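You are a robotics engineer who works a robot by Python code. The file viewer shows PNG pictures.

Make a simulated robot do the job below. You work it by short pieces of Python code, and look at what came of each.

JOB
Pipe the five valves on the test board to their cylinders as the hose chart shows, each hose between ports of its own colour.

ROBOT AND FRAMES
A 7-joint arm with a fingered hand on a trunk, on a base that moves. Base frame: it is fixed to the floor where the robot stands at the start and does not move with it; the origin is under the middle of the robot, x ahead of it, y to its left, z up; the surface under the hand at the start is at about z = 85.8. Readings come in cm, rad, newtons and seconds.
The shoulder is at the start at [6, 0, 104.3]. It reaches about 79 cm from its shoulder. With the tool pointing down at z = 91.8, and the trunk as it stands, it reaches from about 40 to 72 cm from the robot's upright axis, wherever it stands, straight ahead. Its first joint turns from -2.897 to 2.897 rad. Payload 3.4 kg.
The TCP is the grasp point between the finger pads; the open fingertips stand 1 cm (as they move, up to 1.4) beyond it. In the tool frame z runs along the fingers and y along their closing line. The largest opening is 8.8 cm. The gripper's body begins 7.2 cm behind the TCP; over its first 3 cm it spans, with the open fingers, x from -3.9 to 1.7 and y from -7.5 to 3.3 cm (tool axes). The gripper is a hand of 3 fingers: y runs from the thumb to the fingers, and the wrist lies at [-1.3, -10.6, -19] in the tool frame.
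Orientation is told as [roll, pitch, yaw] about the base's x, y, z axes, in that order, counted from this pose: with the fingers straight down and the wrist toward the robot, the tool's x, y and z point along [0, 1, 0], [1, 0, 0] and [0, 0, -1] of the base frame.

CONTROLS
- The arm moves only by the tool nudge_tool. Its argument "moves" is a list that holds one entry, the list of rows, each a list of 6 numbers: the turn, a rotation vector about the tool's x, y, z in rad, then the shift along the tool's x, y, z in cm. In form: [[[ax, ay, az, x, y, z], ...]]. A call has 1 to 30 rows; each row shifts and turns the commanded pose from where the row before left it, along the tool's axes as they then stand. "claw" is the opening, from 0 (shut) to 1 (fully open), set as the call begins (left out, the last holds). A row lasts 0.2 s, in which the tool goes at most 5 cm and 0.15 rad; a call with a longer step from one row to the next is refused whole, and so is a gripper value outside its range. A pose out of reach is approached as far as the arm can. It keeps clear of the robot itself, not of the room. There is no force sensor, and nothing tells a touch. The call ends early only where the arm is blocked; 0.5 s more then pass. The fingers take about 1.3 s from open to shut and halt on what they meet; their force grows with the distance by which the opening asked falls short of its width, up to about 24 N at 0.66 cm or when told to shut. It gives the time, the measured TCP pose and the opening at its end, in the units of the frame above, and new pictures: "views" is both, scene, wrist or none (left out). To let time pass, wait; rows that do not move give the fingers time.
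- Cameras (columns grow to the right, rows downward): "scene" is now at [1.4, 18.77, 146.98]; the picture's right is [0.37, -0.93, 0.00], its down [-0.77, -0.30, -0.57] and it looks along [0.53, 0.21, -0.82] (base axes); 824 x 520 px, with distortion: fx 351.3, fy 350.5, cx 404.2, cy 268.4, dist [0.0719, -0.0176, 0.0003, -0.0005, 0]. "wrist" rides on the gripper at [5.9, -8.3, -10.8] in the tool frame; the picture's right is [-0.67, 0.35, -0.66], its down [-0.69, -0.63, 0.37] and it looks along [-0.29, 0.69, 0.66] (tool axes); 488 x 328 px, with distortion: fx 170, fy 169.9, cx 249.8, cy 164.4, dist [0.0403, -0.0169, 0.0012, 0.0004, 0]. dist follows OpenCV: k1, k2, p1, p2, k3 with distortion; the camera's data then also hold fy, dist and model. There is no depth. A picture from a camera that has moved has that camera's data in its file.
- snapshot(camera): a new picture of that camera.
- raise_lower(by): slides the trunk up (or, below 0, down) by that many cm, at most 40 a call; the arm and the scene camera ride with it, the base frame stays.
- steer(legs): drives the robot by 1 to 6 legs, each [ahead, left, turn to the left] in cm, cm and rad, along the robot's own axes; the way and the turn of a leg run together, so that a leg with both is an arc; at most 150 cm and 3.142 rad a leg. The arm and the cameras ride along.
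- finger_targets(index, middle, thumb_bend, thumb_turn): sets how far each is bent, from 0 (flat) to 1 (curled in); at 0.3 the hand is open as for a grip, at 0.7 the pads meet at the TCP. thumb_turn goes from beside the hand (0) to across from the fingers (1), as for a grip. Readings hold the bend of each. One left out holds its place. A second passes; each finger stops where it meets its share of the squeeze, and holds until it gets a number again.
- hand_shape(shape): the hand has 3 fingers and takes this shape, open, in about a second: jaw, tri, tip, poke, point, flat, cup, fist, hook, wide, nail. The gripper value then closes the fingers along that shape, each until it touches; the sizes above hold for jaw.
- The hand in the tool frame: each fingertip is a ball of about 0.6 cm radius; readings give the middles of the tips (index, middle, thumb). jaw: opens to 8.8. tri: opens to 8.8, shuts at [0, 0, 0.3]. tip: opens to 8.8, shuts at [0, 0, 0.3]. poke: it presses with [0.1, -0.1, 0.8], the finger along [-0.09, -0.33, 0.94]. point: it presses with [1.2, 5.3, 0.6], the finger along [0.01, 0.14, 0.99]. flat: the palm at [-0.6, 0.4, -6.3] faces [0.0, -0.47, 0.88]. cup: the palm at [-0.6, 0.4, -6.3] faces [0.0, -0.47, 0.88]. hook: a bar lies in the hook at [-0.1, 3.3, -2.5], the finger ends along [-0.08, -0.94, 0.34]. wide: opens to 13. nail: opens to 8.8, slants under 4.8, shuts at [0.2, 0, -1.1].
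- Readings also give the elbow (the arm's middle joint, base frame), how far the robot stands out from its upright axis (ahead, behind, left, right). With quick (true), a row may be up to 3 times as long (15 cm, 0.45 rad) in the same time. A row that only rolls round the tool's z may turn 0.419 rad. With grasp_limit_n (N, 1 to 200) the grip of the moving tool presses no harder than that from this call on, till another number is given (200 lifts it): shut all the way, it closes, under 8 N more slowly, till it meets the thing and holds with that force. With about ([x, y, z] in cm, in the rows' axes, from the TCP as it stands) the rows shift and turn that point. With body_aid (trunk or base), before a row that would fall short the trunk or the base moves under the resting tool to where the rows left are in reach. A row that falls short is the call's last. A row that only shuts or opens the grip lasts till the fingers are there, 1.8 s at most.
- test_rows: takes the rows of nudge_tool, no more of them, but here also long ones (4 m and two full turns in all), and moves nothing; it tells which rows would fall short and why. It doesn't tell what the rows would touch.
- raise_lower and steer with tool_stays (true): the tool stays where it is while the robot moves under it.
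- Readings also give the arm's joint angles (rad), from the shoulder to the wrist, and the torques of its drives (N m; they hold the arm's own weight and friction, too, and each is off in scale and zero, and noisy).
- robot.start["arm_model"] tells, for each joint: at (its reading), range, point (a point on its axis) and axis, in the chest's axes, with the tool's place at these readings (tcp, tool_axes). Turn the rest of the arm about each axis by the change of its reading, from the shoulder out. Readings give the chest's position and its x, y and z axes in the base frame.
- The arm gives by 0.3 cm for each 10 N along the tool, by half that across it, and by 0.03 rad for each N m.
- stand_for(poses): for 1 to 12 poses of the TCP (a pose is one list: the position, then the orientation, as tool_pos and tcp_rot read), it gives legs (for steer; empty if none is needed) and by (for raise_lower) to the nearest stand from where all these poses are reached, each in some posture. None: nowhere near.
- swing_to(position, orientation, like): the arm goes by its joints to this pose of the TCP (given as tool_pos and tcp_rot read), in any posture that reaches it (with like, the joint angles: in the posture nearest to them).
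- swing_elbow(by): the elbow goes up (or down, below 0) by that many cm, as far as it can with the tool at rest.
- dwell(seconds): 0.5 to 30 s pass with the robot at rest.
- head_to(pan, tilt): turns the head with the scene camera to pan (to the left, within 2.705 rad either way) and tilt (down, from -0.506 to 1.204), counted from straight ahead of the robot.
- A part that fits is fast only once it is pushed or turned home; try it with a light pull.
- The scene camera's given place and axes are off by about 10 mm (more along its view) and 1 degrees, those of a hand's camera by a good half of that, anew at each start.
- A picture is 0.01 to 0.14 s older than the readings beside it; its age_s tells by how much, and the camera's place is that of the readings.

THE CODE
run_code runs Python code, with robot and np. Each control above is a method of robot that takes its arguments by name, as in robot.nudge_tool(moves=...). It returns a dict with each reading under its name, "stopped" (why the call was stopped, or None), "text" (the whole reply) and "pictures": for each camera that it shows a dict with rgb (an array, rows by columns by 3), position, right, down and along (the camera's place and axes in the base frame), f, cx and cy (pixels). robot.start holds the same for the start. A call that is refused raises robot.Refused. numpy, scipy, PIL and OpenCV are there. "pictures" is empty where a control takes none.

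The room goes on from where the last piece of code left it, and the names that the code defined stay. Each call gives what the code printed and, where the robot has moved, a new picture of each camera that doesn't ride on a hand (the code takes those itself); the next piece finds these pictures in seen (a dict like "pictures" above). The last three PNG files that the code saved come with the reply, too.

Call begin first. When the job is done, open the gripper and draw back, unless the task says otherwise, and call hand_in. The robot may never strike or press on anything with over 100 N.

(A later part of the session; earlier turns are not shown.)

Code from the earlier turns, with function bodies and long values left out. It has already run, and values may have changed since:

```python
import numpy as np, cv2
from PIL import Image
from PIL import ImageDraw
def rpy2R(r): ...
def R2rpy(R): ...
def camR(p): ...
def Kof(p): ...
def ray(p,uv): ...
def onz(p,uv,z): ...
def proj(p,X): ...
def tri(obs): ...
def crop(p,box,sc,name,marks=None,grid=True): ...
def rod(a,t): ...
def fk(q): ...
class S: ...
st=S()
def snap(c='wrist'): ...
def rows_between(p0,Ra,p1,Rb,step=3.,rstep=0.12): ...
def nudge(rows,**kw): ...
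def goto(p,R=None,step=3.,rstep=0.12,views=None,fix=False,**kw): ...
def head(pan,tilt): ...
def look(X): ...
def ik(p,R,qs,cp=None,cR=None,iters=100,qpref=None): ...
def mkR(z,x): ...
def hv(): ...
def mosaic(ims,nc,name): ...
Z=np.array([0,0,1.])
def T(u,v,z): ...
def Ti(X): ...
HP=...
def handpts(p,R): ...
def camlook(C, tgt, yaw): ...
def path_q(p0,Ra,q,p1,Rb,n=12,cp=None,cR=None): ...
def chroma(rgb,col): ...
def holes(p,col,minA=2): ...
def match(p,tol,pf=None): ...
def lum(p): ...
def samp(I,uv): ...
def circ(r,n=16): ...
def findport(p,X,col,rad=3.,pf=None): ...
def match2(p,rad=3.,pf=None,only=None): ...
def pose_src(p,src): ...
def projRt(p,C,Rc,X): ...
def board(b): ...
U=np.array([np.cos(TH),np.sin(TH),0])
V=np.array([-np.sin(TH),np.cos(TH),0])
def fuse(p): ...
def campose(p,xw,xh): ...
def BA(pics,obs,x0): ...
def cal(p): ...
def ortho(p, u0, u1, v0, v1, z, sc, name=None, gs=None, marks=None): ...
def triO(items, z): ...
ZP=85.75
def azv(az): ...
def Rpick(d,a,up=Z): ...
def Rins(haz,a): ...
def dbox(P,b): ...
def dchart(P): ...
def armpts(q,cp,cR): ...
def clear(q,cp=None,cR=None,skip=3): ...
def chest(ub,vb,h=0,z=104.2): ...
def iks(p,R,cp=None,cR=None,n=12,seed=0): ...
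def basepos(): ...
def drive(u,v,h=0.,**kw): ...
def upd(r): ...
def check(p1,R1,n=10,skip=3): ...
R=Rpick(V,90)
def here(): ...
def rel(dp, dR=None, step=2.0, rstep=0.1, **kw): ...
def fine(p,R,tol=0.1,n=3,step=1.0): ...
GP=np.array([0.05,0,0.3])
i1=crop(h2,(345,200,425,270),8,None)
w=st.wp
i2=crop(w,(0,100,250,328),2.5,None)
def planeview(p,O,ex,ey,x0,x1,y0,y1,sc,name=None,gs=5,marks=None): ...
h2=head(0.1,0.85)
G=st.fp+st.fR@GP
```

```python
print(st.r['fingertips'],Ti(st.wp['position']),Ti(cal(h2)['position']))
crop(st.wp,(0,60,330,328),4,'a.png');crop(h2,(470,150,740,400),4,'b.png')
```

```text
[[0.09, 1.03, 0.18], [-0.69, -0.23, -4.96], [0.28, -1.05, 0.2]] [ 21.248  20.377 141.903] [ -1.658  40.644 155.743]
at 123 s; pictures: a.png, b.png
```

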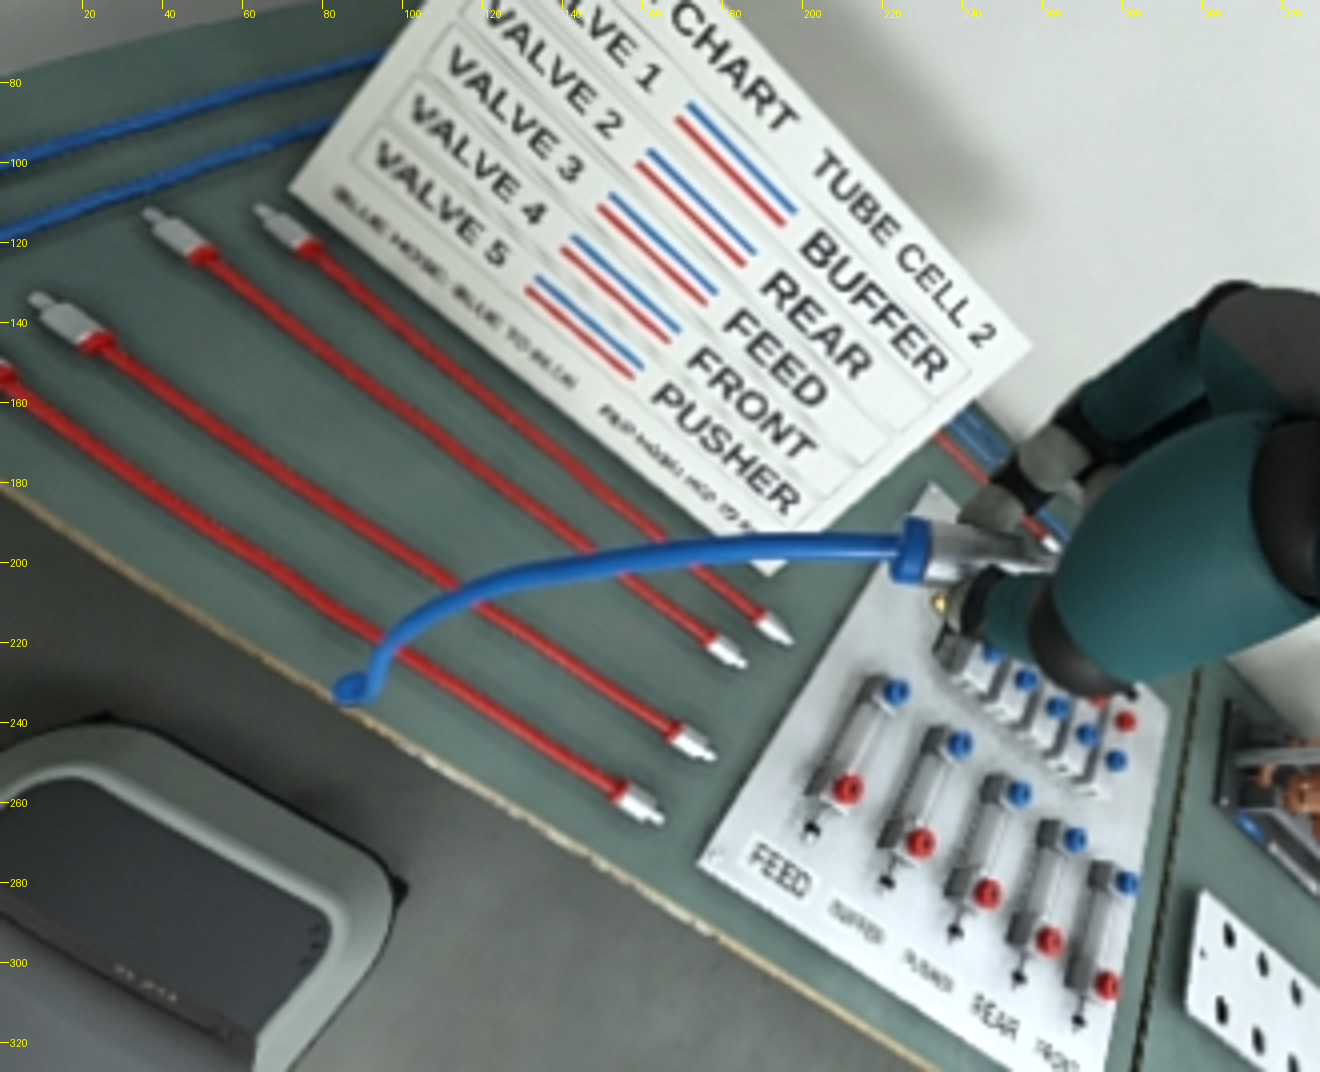

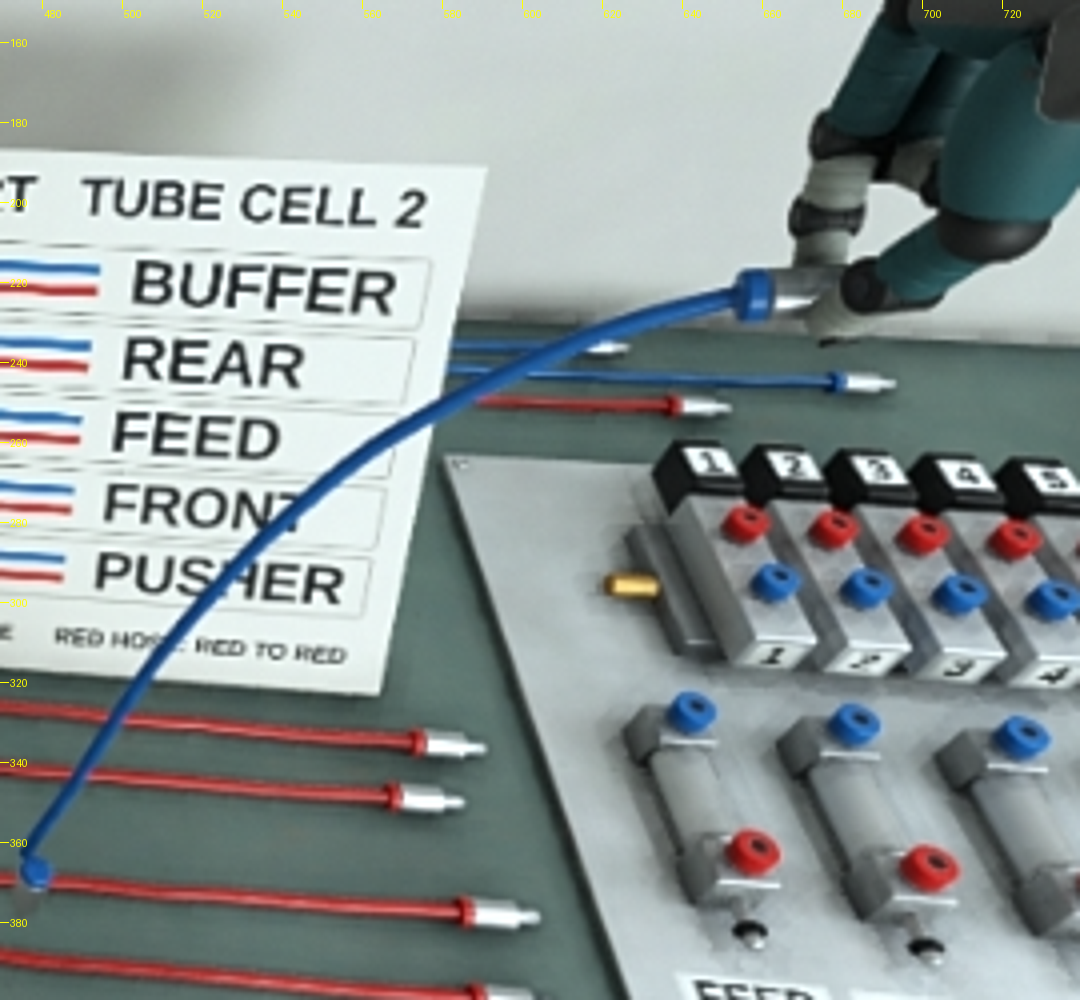

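```python
ims=[];ims2=[]
for i in range(4):
    upd(robot.dwell(seconds=0.5 if i<2 else 4));here();h=snap('scene');print(st.r['time_s'],st.w,st.r['fingertips'])
    ims.append(crop(st.wp,(70,170,270,250),4,None));ims2.append(crop(h,(455,330,505,385),7,None))
mosaic(ims,2,'a.png');mosaic(ims2,4,'b.png')
w=st.wp;h=cal(h2)
X,res=tri([(w,(87,231.5)),(h,(478,367))]);print(Ti(X),res)
X,res=tri([(w,(227,196.5)),(h,(657.5,223))]);print(Ti(X),res,(X-st.fp)@st.fR)
```

```text
126.6 0.98 [[0.09, 1.03, 0.18], [-0.69, -0.23, -4.96], [0.39, -0.98, 0.19]]
128.4 0.98 [[0.11, 0.97, 0.28], [-0.69, -0.23, -4.96], [0.18, -1.07, 0.19]]
133.6 0.88 [[0.07, 0.86, 0.23], [-0.69, -0.23, -4.96], [-0.01, -1.14, 0.17]]
138.9 0.84 [[0.07, 0.86, 0.23], [-0.69, -0.23, -4.96], [-0.81, -0.9, 0.13]]
[27.552 26.624 94.082] [array([ -6.3, -18.9]), array([19.4, 12.4])]
[ 29.528  16.015 129.857] [array([-0.6, -6. ]), array([4.7, 3. ])] [1.269 0.053 0.911]
at 140 s; pictures: scene, a.png, b.png
```

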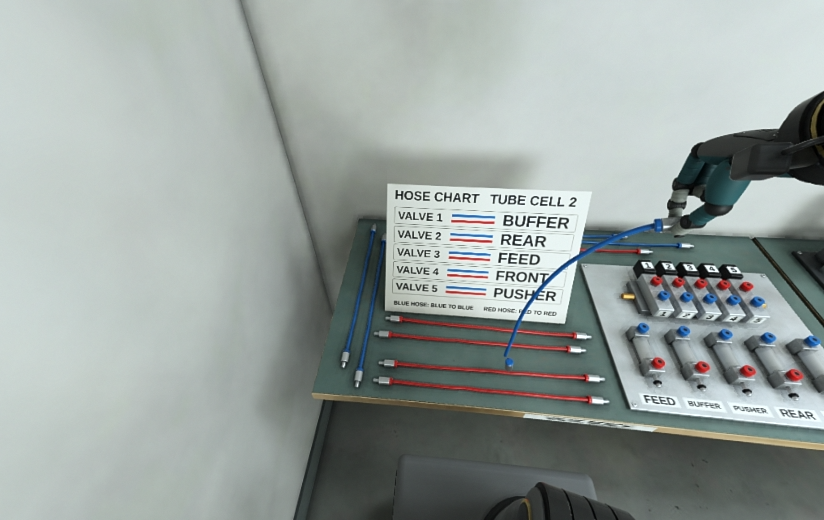

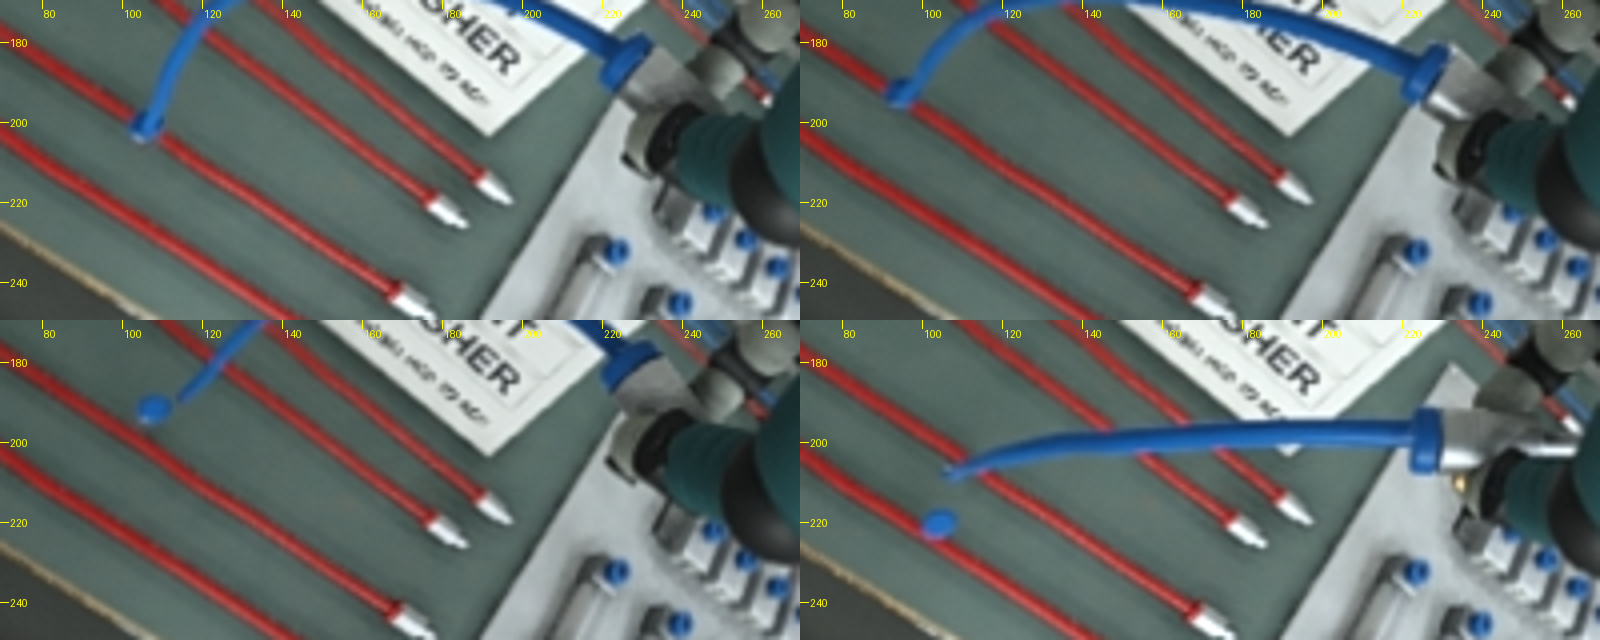

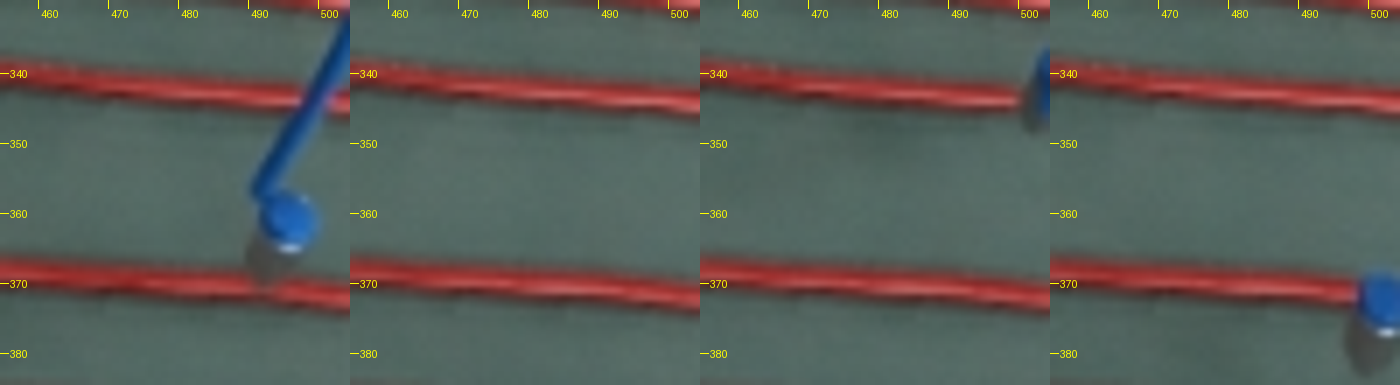

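```python
def through(pts,R=None,step=2.5,rstep=0.12,**kw):
    rows=[];p0,Ra=st.p,st.R
    for it in pts:
        p1,Rb=it if isinstance(it,tuple) else (it,R if R is not None else Ra)
        rows+=rows_between(p0,Ra,p1,Rb,step,rstep);p0,Ra=np.array(p1,float),Rb
    for i in range(0,len(rows),30):
        r=nudge(rows[i:i+30],**kw)
        if r['stopped']: break
    e=st.p-p0
    if np.linalg.norm(e)>0.4: print('through err',e)
    return r
through([T(36.7,26,127),T(36.7,24,120),T(36.7,17,112),T(36.7,10,102),T(36.7,6,92)],R,step=2.5)
here();print(st.w,st.r['fingertips']);h=snap('scene')
crop(st.wp,(0,60,330,328),3,'a.png');ortho(cal(h),22,52,-5,62,ZP,24,'b.png')
```

```text
0.81 [[0.09, 1.02, 0.31], [-0.69, -0.23, -4.96], [-0.05, -1.02, 0.24]]
at 150 s; pictures: scene, a.png, b.png
```

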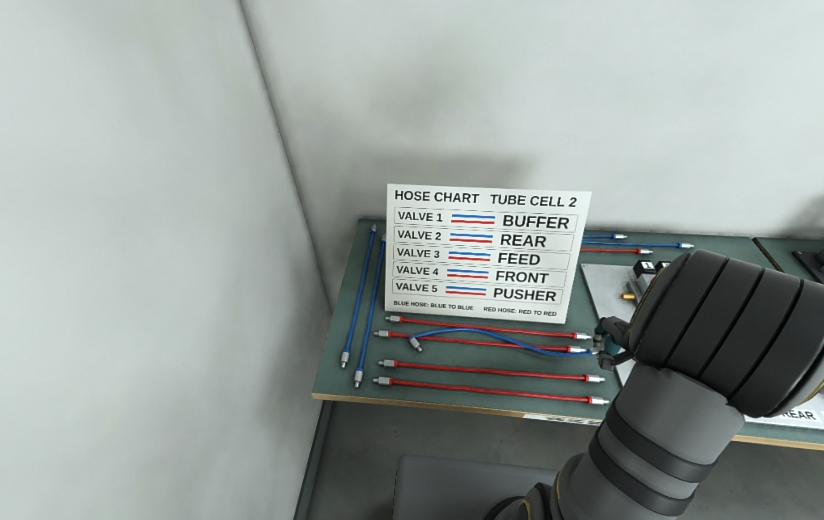

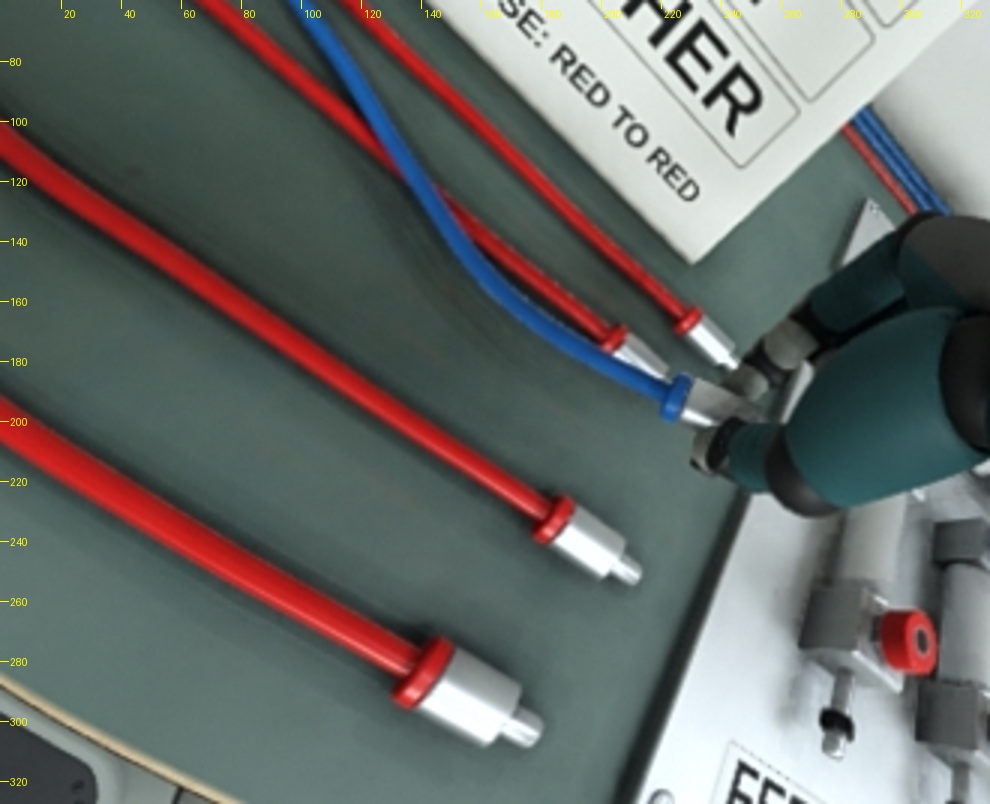

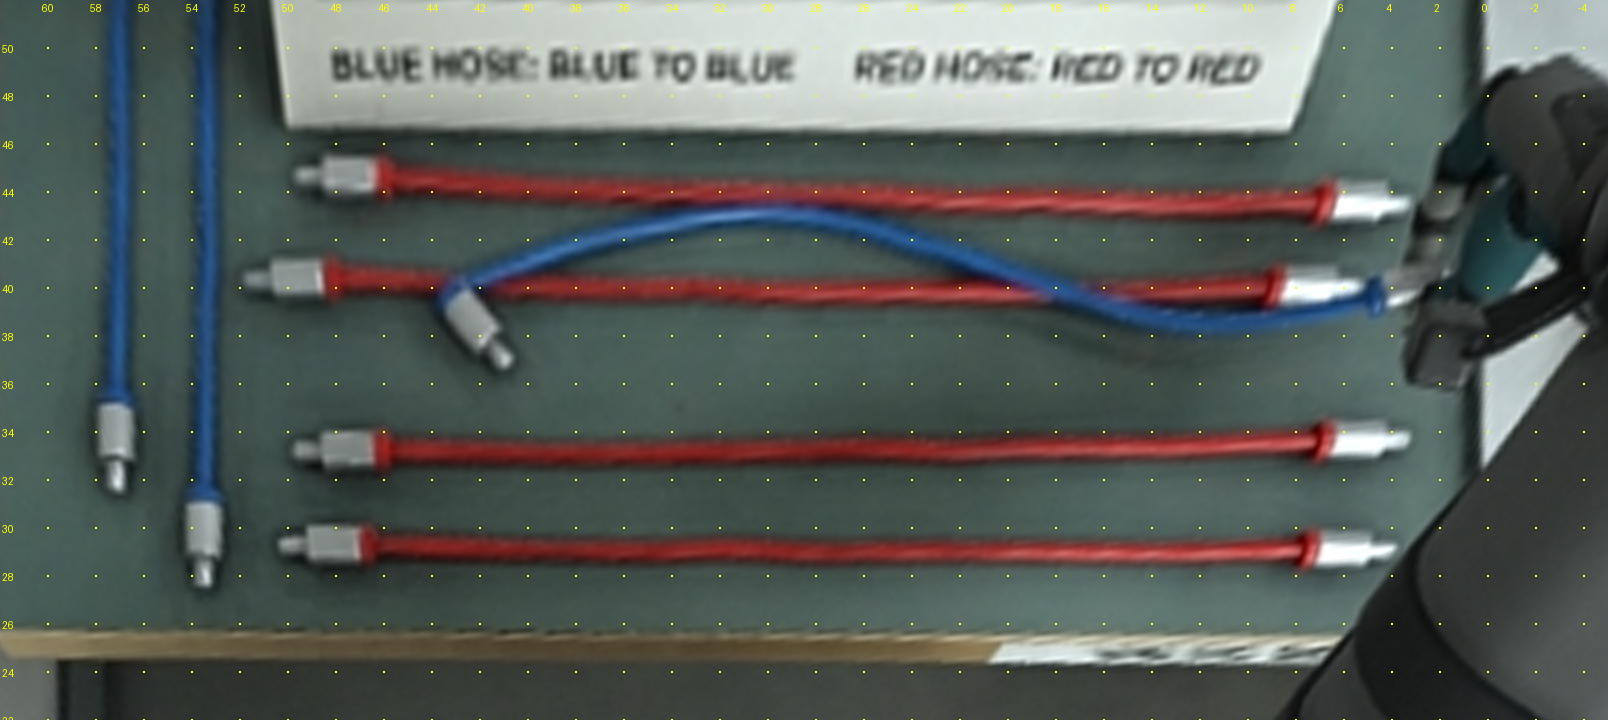

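```python
through([T(36.7,2,95),T(36.7,-7,96)],R,step=1.5)
h=snap('scene');i1=ortho(cal(h),26,50,-10,55,ZP,20)
through([T(36.7,0,95),T(36.7,2.8,91),T(36.7,2.8,86.4)],R,step=1.5)
here();print(st.w,st.r['fingertips']);h=snap('scene')
crop(st.wp,(0,60,330,328),3,'a.png');mosaic([i1,ortho(cal(h),26,50,-10,55,ZP,20)],1,'b.png')
```

```text
0.85 [[0.09, 1.02, 0.31], [-0.69, -0.23, -4.96], [0.26, -0.89, 0.21]]
at 157 s; pictures: scene, a.png, b.png
```

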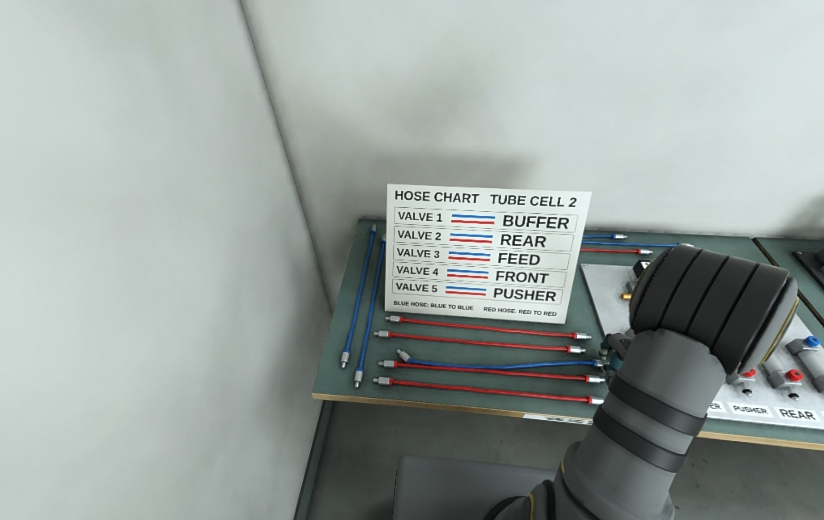

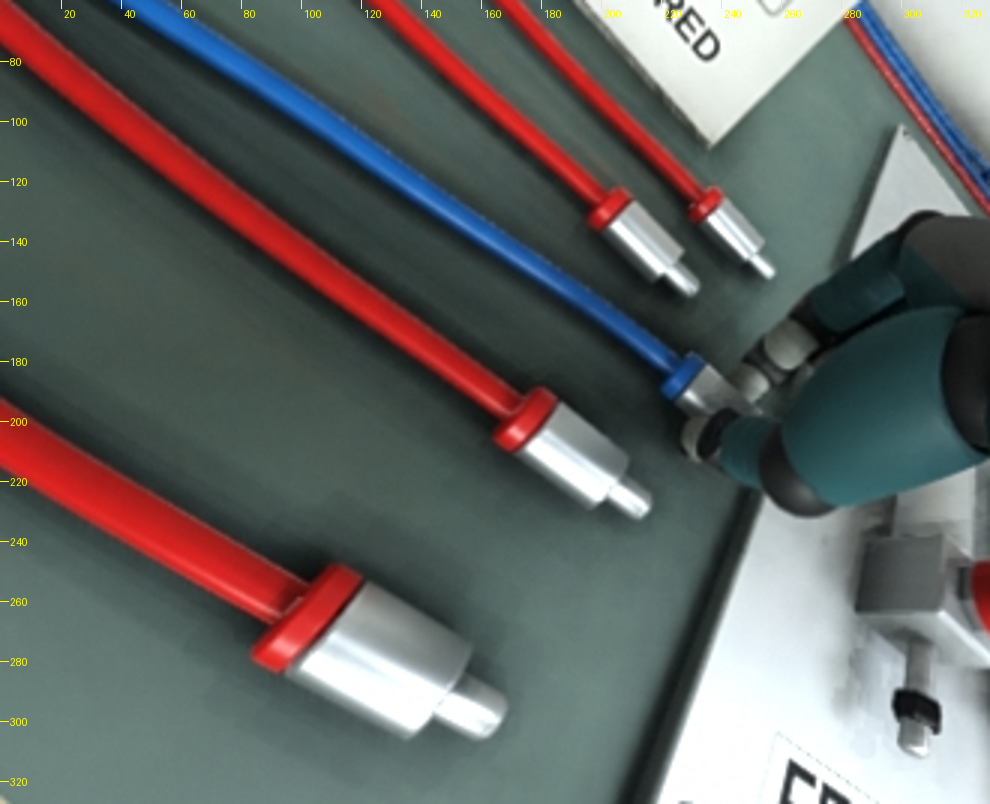

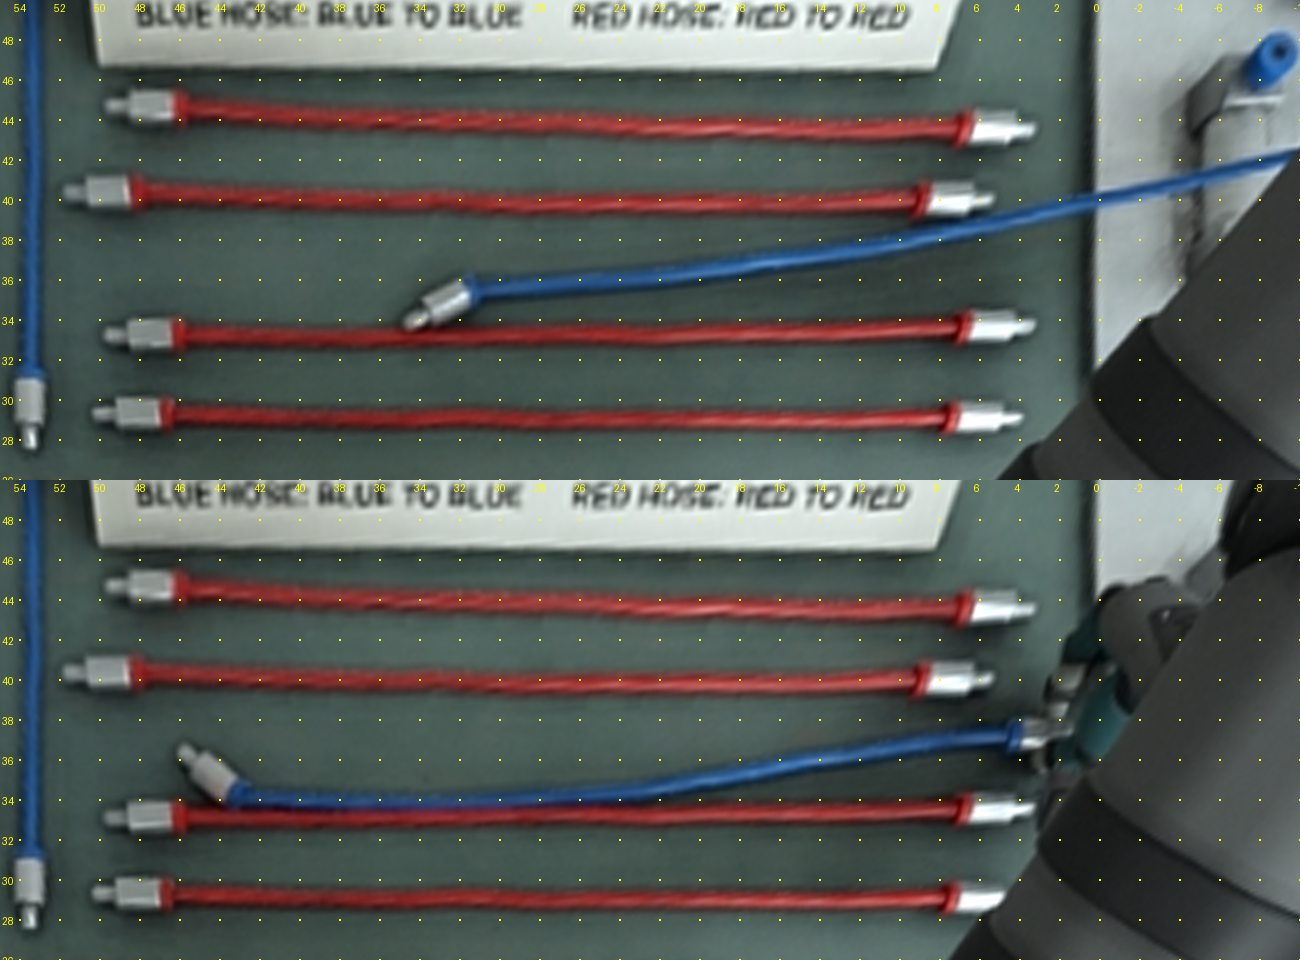

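```python
rel([0,0,0],[0,0,-0.16],rstep=0.04);h=snap('scene');i1=ortho(cal(h),26,50,-10,55,ZP,20)
rel(-Z*0.3,step=0.3);nudge([[0]*6]*2,claw=0.3);rel(Z*12,step=2)
h=snap('scene');mosaic([i1,ortho(cal(h),26,50,-10,55,ZP,20)],1,'b.png')
for sh in ['tri','jaw']:
    upd(robot.hand_shape(shape=sh));nudge([[0]*6],claw=0.13);print(sh,st.r['fingertips'],st.w)
upd(robot.hand_shape(shape='tip'));nudge([[0]*6],claw=0.3)
```

```text
tri [[0.7, 0.98, 0.32], [-0.72, 1.03, 0.37], [0.02, -1.07, 0.11]] 1.31
jaw [[0.57, 1.25, 0.41], [-0.85, 1.14, 0.35], [-0.01, -1.18, 0.29]] 1.08
at 175 s; pictures: scene, b.png
```

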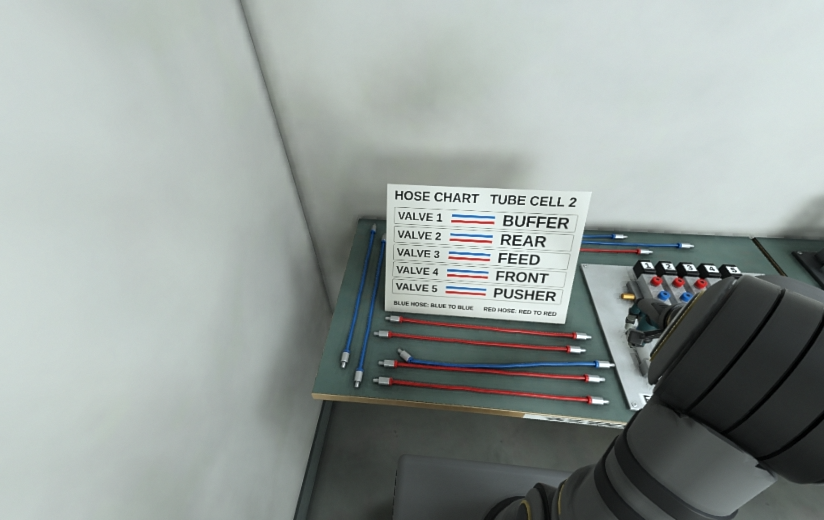

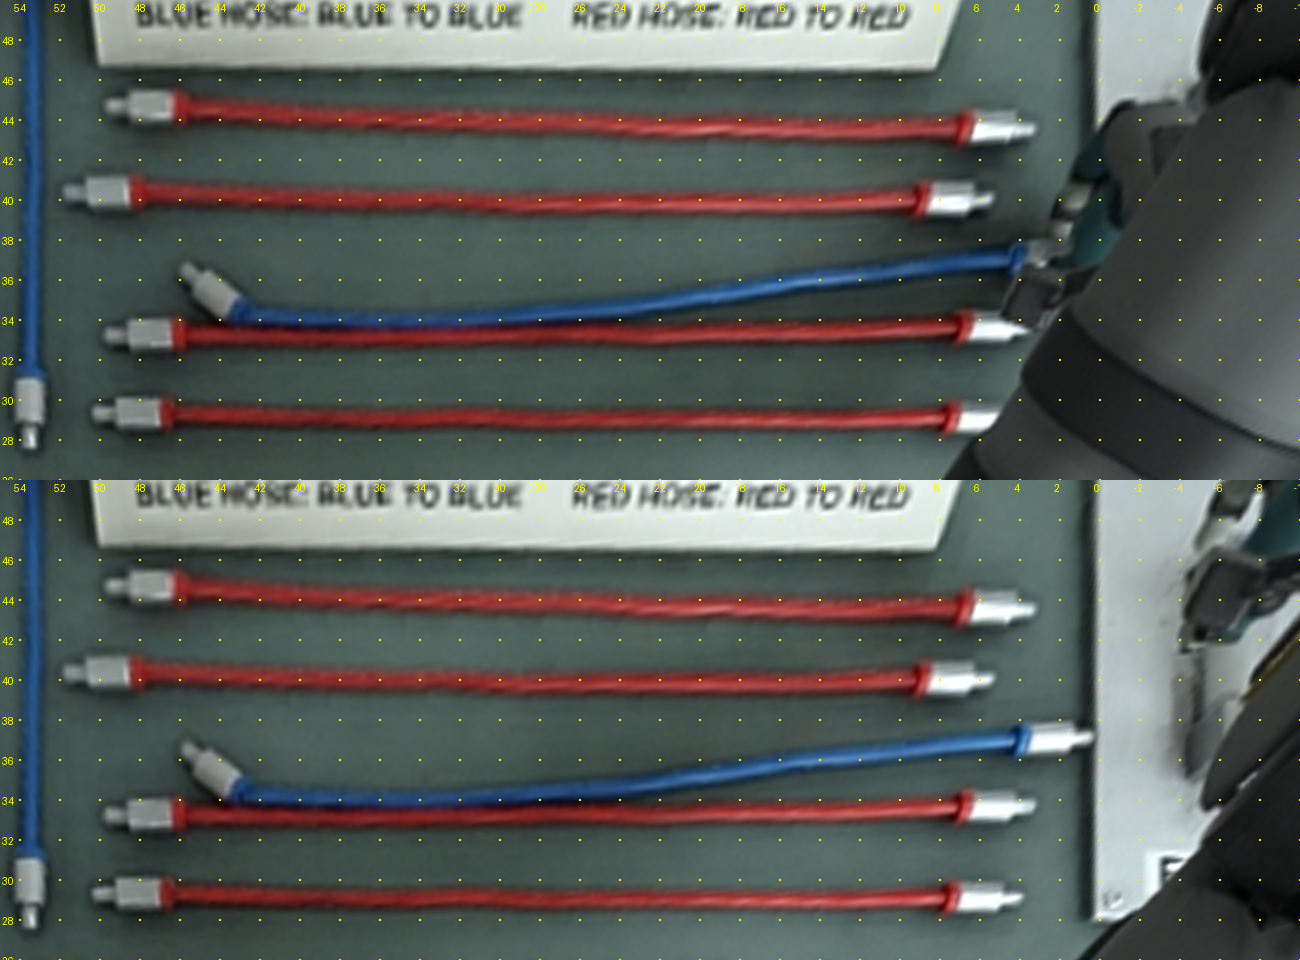

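```python
goto(T(40,8,112),R,step=3)
upd(robot.raise_lower(by=-9))
drive(-6,14)
X=T(35.35,44.2,ZP);d=azv(50);Rp=Rpick(d,42)
print(st.q,Ti(st.p))
for q in iks(X-Rp@GP,Rp)[:3]: print(q,clear(q))
print(check(T(38,30,104),Rpick(azv(65),65)))
goto(T(38,30,104),Rpick(azv(65),65))
print(check(X+Z*8,Rp))
goto(X+Z*8,Rp);here();print(st.q)
w1=st.wp
print(check(X+Z*3.5,Rp))
goto(X+Z*3.5,Rp);here();w2=st.wp
h=head(0.45,1.0)
mosaic([ortho(w,30,41,39,51,ZP,45) for w in [w1,w2]]+[crop(w2,(130,130,300,290),3.1,None)],3,'a.png')
```

```text
goto err [ 0.13   0.336 -0.14 ] [-0.004  0.    -0.002]
base [-6.104 14.023 -0.002]
[-0.021 -0.072 -0.572  1.957  0.433  0.73  -0.81 ] [ 37.686  -2.451 102.93 ]
[-0.956  0.449  0.015  2.249 -1.938  0.784 -2.564] (1.5, 'table', 3)
[-0.917  0.449  0.055  2.249  1.199 -0.798  0.57 ] (1.5, 'table', 3)
(array([ 0.17, -0.29,  0.55,  2.17, -0.17,  0.5 ,  1.12]), np.float64(0.0), (15.1, 'chart', 3))
(array([ 0.92, -0.84,  1.72,  2.25, -0.13,  0.1 ,  2.28]), np.float64(0.01), (9.4, 'table', 3))
goto err [ 1.145 -2.174  1.69 ] [-0.063  0.023  0.041]
[ 0.941 -0.456  1.719  2.279 -1.203  0.253  2.993]
(array([ 1.  , -0.96,  1.85,  2.25, -0.69,  0.  ,  2.97]), np.float64(0.01), (4.8, 'table', 3))
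goto err [ 1.145 -2.184  6.19 ] [-0.063  0.023  0.041]
at 187 s; pictures: scene, a.png
```

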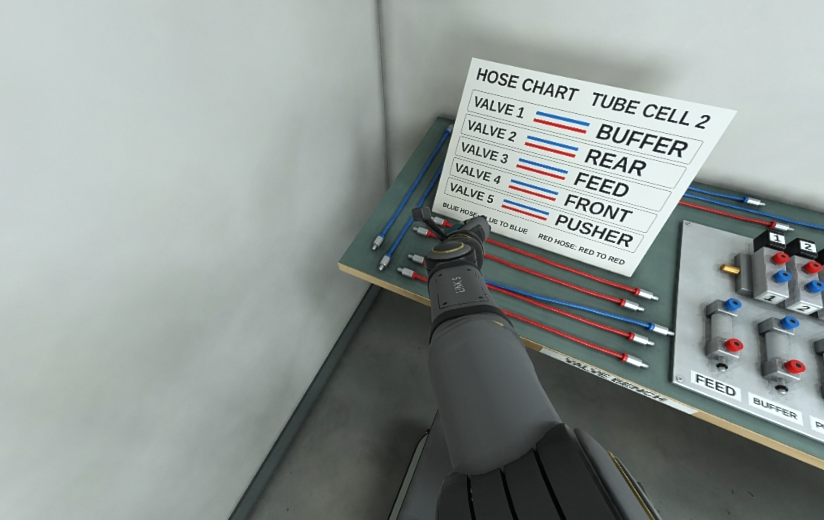

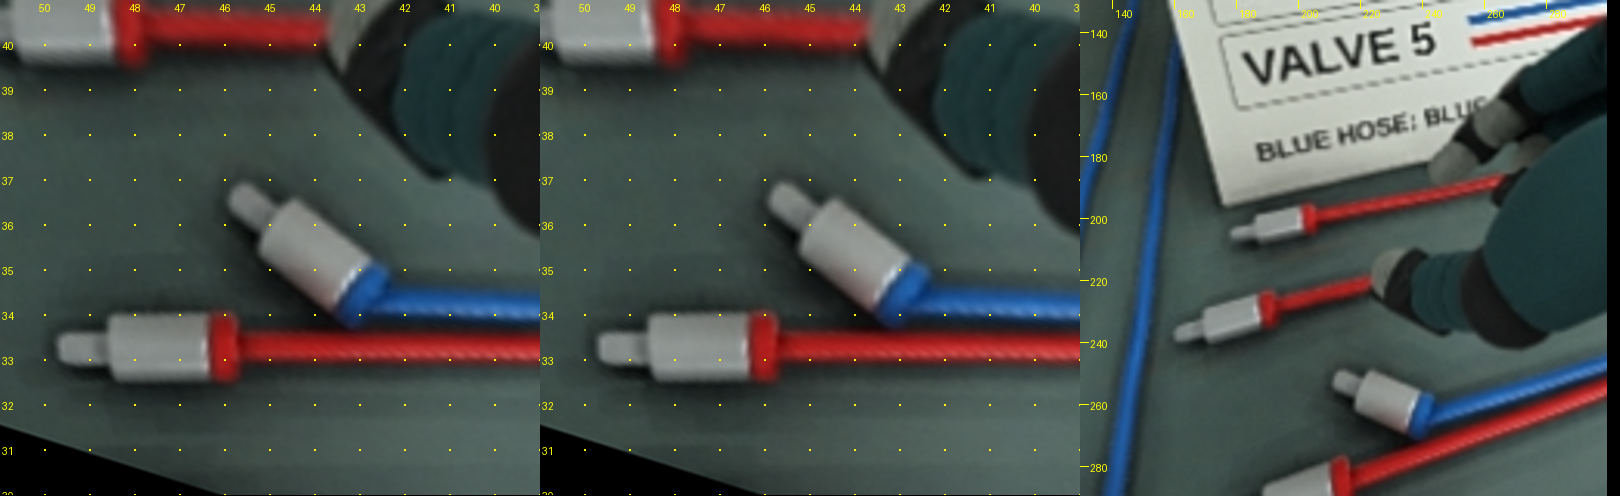

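```python
rel(Z*14-U*2,step=3);print(Ti(st.p),st.q,st.cp)
def null_fix(q,p,R,cp=None,cR=None,q3=0.):
    for _ in range(6):
        q2=q.copy();q2[2]=q3+(q2[2]-q3)*0.3;q2,e=ik(p,R,q2,cp,cR,40)
        if e<0.05:q=q2
    return q
def fam(p,R,cp=None,cR=None,sign=-1,q3=0.):
    cp=st.cp if cp is None else cp; cR=st.cR if cR is None else cR
    w=cR.T@(p+R@HP[8,:3]-cp);az=-np.arctan2(w[1],w[0]-6);best=None
    for q5,q7 in [(0,0),(-1.7,1.5),(1.7,-1),(-1.7,0),(1.7,0.5)]:
        q,e=ik(p,R,np.array([az+q3,0.4,q3,1.7,q5,0.8*sign,q7]),cp,cR,60)
        if e<0.05:
            q=null_fix(q,p,R,cp,cR,q3)
            if q[5]*sign>0:
                sc=abs(q[2]-q3)+0.2*abs(q[4])+0.2*abs(q[6])
                if best is None or sc<best[0]: best=(sc,q)
    return None if best is None else best[1]
def swing_check(q1,n=12,skip=0):
    out=[];zs=[]
    for t in np.linspace(0,1,n+1):
        q=st.q+t*(q1-st.q);out.append(clear(q,skip=skip));zs.append(Ti(st.cp+st.cR@fk(q)[0]))
    return min(out),np.array(zs)
def swing(p,R,q=None,minc=3.):
    if q is None: q=fam(p,R)
    c,zs=swing_check(q)
    if c[0]<minc: print('swing refused by me',c,zs);return False
    upd(robot.swing_to(position=[float(v) for v in p],orientation=[float(v) for v in R2rpy(R)],like=[float(v) for v in q]))
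    print('swung',st.q,'dq',np.abs(st.q-q).max().round(2),c);return True
X=T(35.38,44.15,ZP);d=azv(52);Rp=Rpick(d,42)
q=fam(X+Z*20,Rp);print(q,swing_check(q))
```

```text
[ 33.842  41.794 109.48 ] [ 0.07  -0.347  0.855  2.094 -0.635  0.62   2.18 ] [ -8.86  12.35 102.43]
[-0.953 -0.076 -0.001  2.122  1.903 -0.725 -0.393] ((18.6, 'chart', 1), array([[ 33.973,  41.676, 109.616],
       [ 32.009,  45.113, 109.085],
       [ 30.312,  48.235, 109.632],
       [ 29.138,  50.788, 110.963],
       [ 28.653,  52.619, 112.702],
       [ 28.914,  53.663, 114.445],
       [ 29.86 ,  53.925, 115.809],
       [ 31.315,  53.464, 116.473],
       [ 33.013,  52.372, 116.21 ],
       [ 34.619,  50.76 , 114.912],
       [ 35.768,  48.758, 112.605],
       [ 36.116,  46.505, 109.456],
       [ 35.385,  44.153, 105.752]]))
at 189 s; pictures: scene
```

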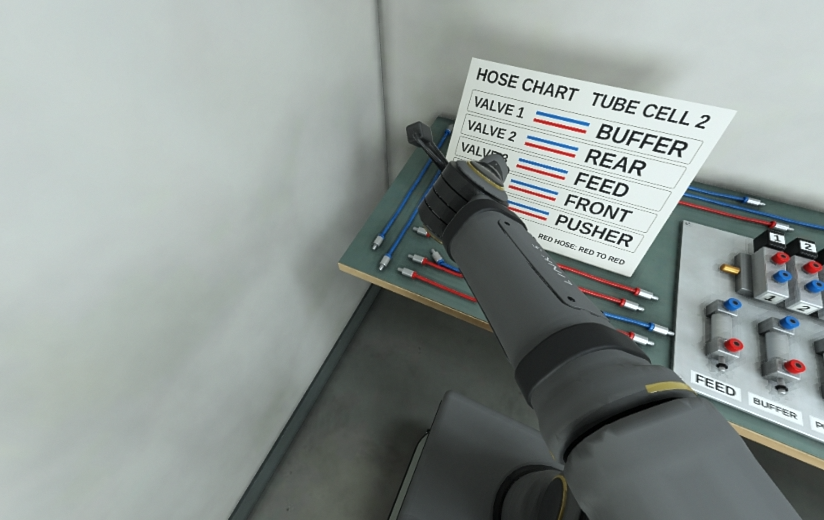

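```python
swing(X+Z*20,Rp,q)
print(check(X+Z*7,Rp));goto(X+Z*7,Rp);here();w1=st.wp;print(st.q)
goto(X+Z*3,Rp);here();w2=st.wp;print(st.q)
mosaic([ortho(w,30,41,39,51,ZP,45) for w in [w1,w2]]+[crop(w2,(130,130,300,290),3.1,None)],3,'a.png')
```

```text
swung [-0.888 -0.082  0.056  2.126  1.908 -0.712 -0.403] dq 0.07 (18.6, 'chart', 1)
(array([-0.9 ,  0.22,  0.06,  2.27,  1.37, -0.71,  0.29]), np.float64(0.0), (8.4, 'table', 3))
[-0.88   0.216  0.075  2.276  1.367 -0.71   0.293]
[-0.932  0.34   0.026  2.267  1.253 -0.731  0.456]
at 195 s; pictures: scene, a.png
```

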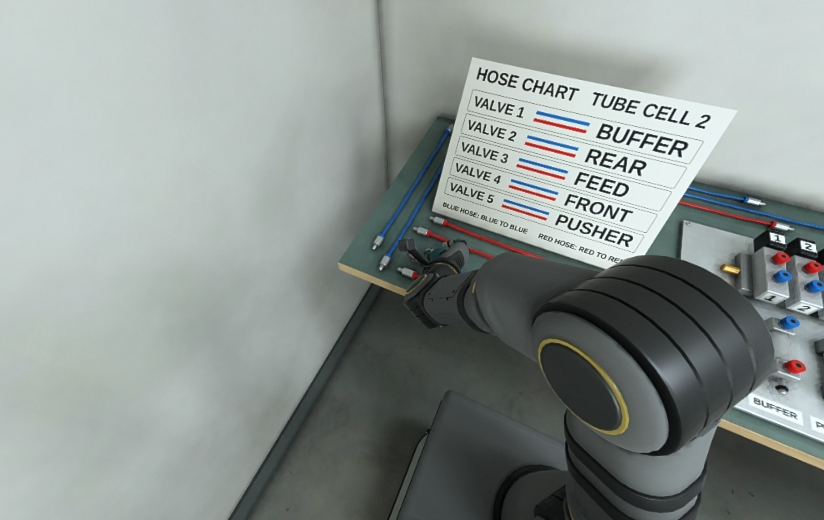

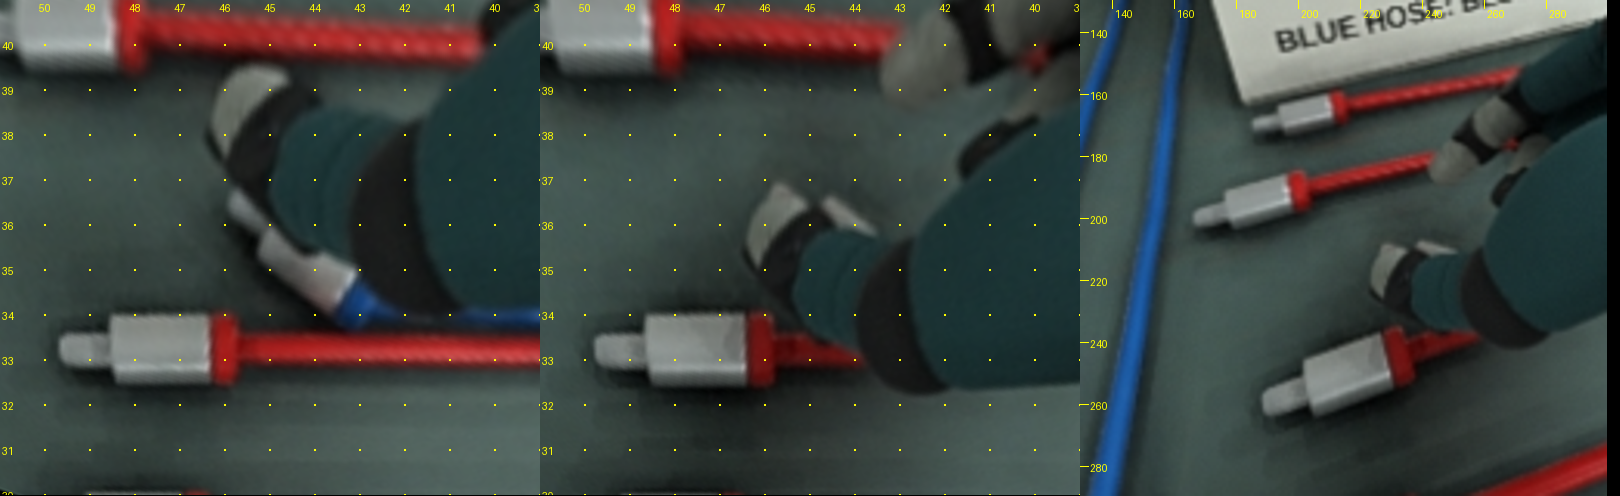

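```python
X=T(35.33,44.05,ZP);d=azv(51);Rp=Rpick(d,42)
nudge([[0]*6],claw=0.26)
print(fine(X+Z*1.8-Rp@GP,Rp));print(fine(X-Rp@GP,Rp));print(st.r['fingertips'])
BX=(190,160,280,240)
i1=crop(st.wp,BX,7,None)
nudge([[0]*6]*3,claw=0.0);print(st.w,st.r['fingertips'],st.r['bend']);here();i2=crop(st.wp,BX,7,None)
rel(Z*6,step=1);print(st.w,st.r['fingertips']);here();i3=crop(st.wp,BX,7,None)
mosaic([i1,i2,i3],3,'a.png');crop(st.wp,(100,100,400,328),4,'b.png')
```

```text
[ 0.084  0.093 -0.018]
[-0.085  0.111 -0.267]
[[0.13, 1.7, 0.31], [-0.78, -0.29, -4.0], [0.21, -1.77, 0.29]]
0.6 [[0.08, 0.54, 0.29], [-0.8, -0.35, -4.81], [0.68, -1.18, 0.18]] [0.7, 0.99, 0.64, 0.97]
0.0 [[0.23, 0.32, 0.34], [-0.69, -0.36, -3.96], [-0.08, -0.62, 0.39]]
at 206 s; pictures: scene, a.png, b.png
```

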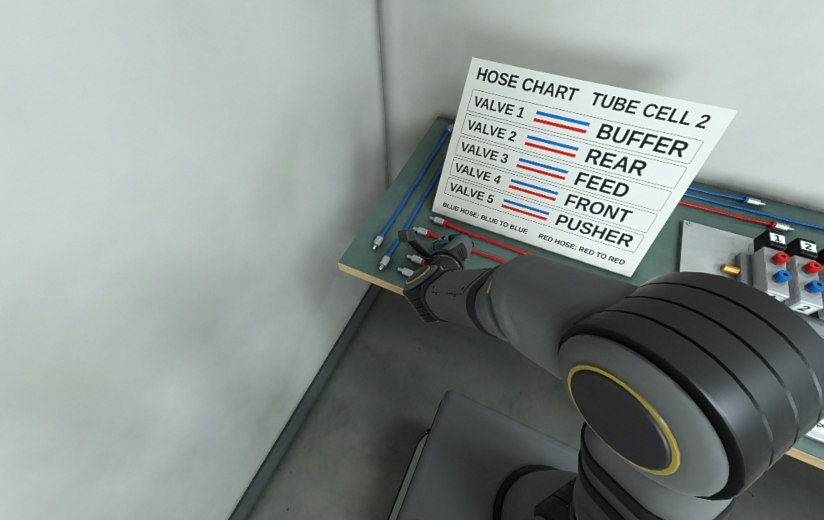

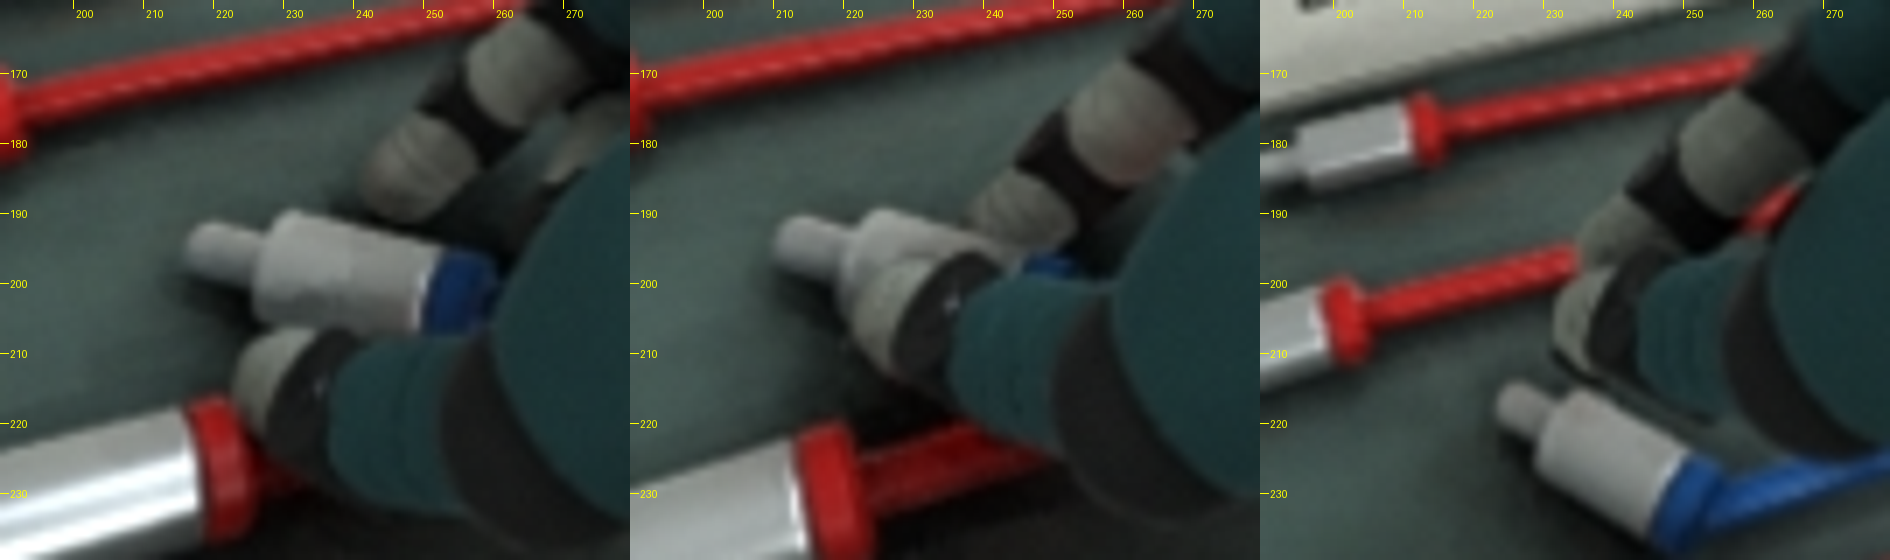

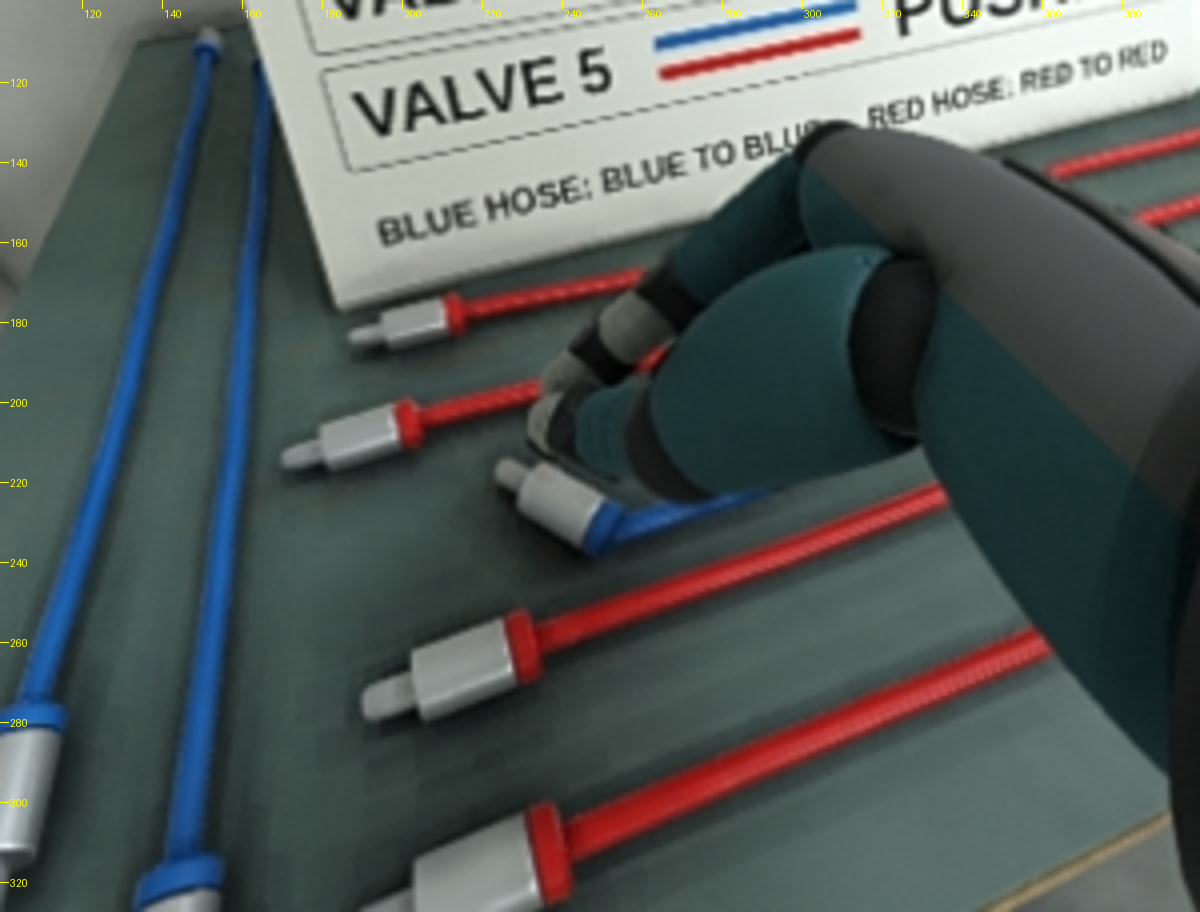

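```python
nudge([[0]*6],claw=0.26)
goto(X+Z*5-d*3.5-np.cross(d,Z)*-1.0,Rp);here();w1=st.wp
goto(X+Z*4-d*4-np.cross(d,Z)*3.0,Rp);here();w2=st.wp
mosaic([ortho(w,30,41,39,51,ZP,45) for w in [w1,w2]]+[crop(w2,(130,130,300,290),3.1,None)],3,'a.png')
```

```text
at 209 s; pictures: scene, a.png
```

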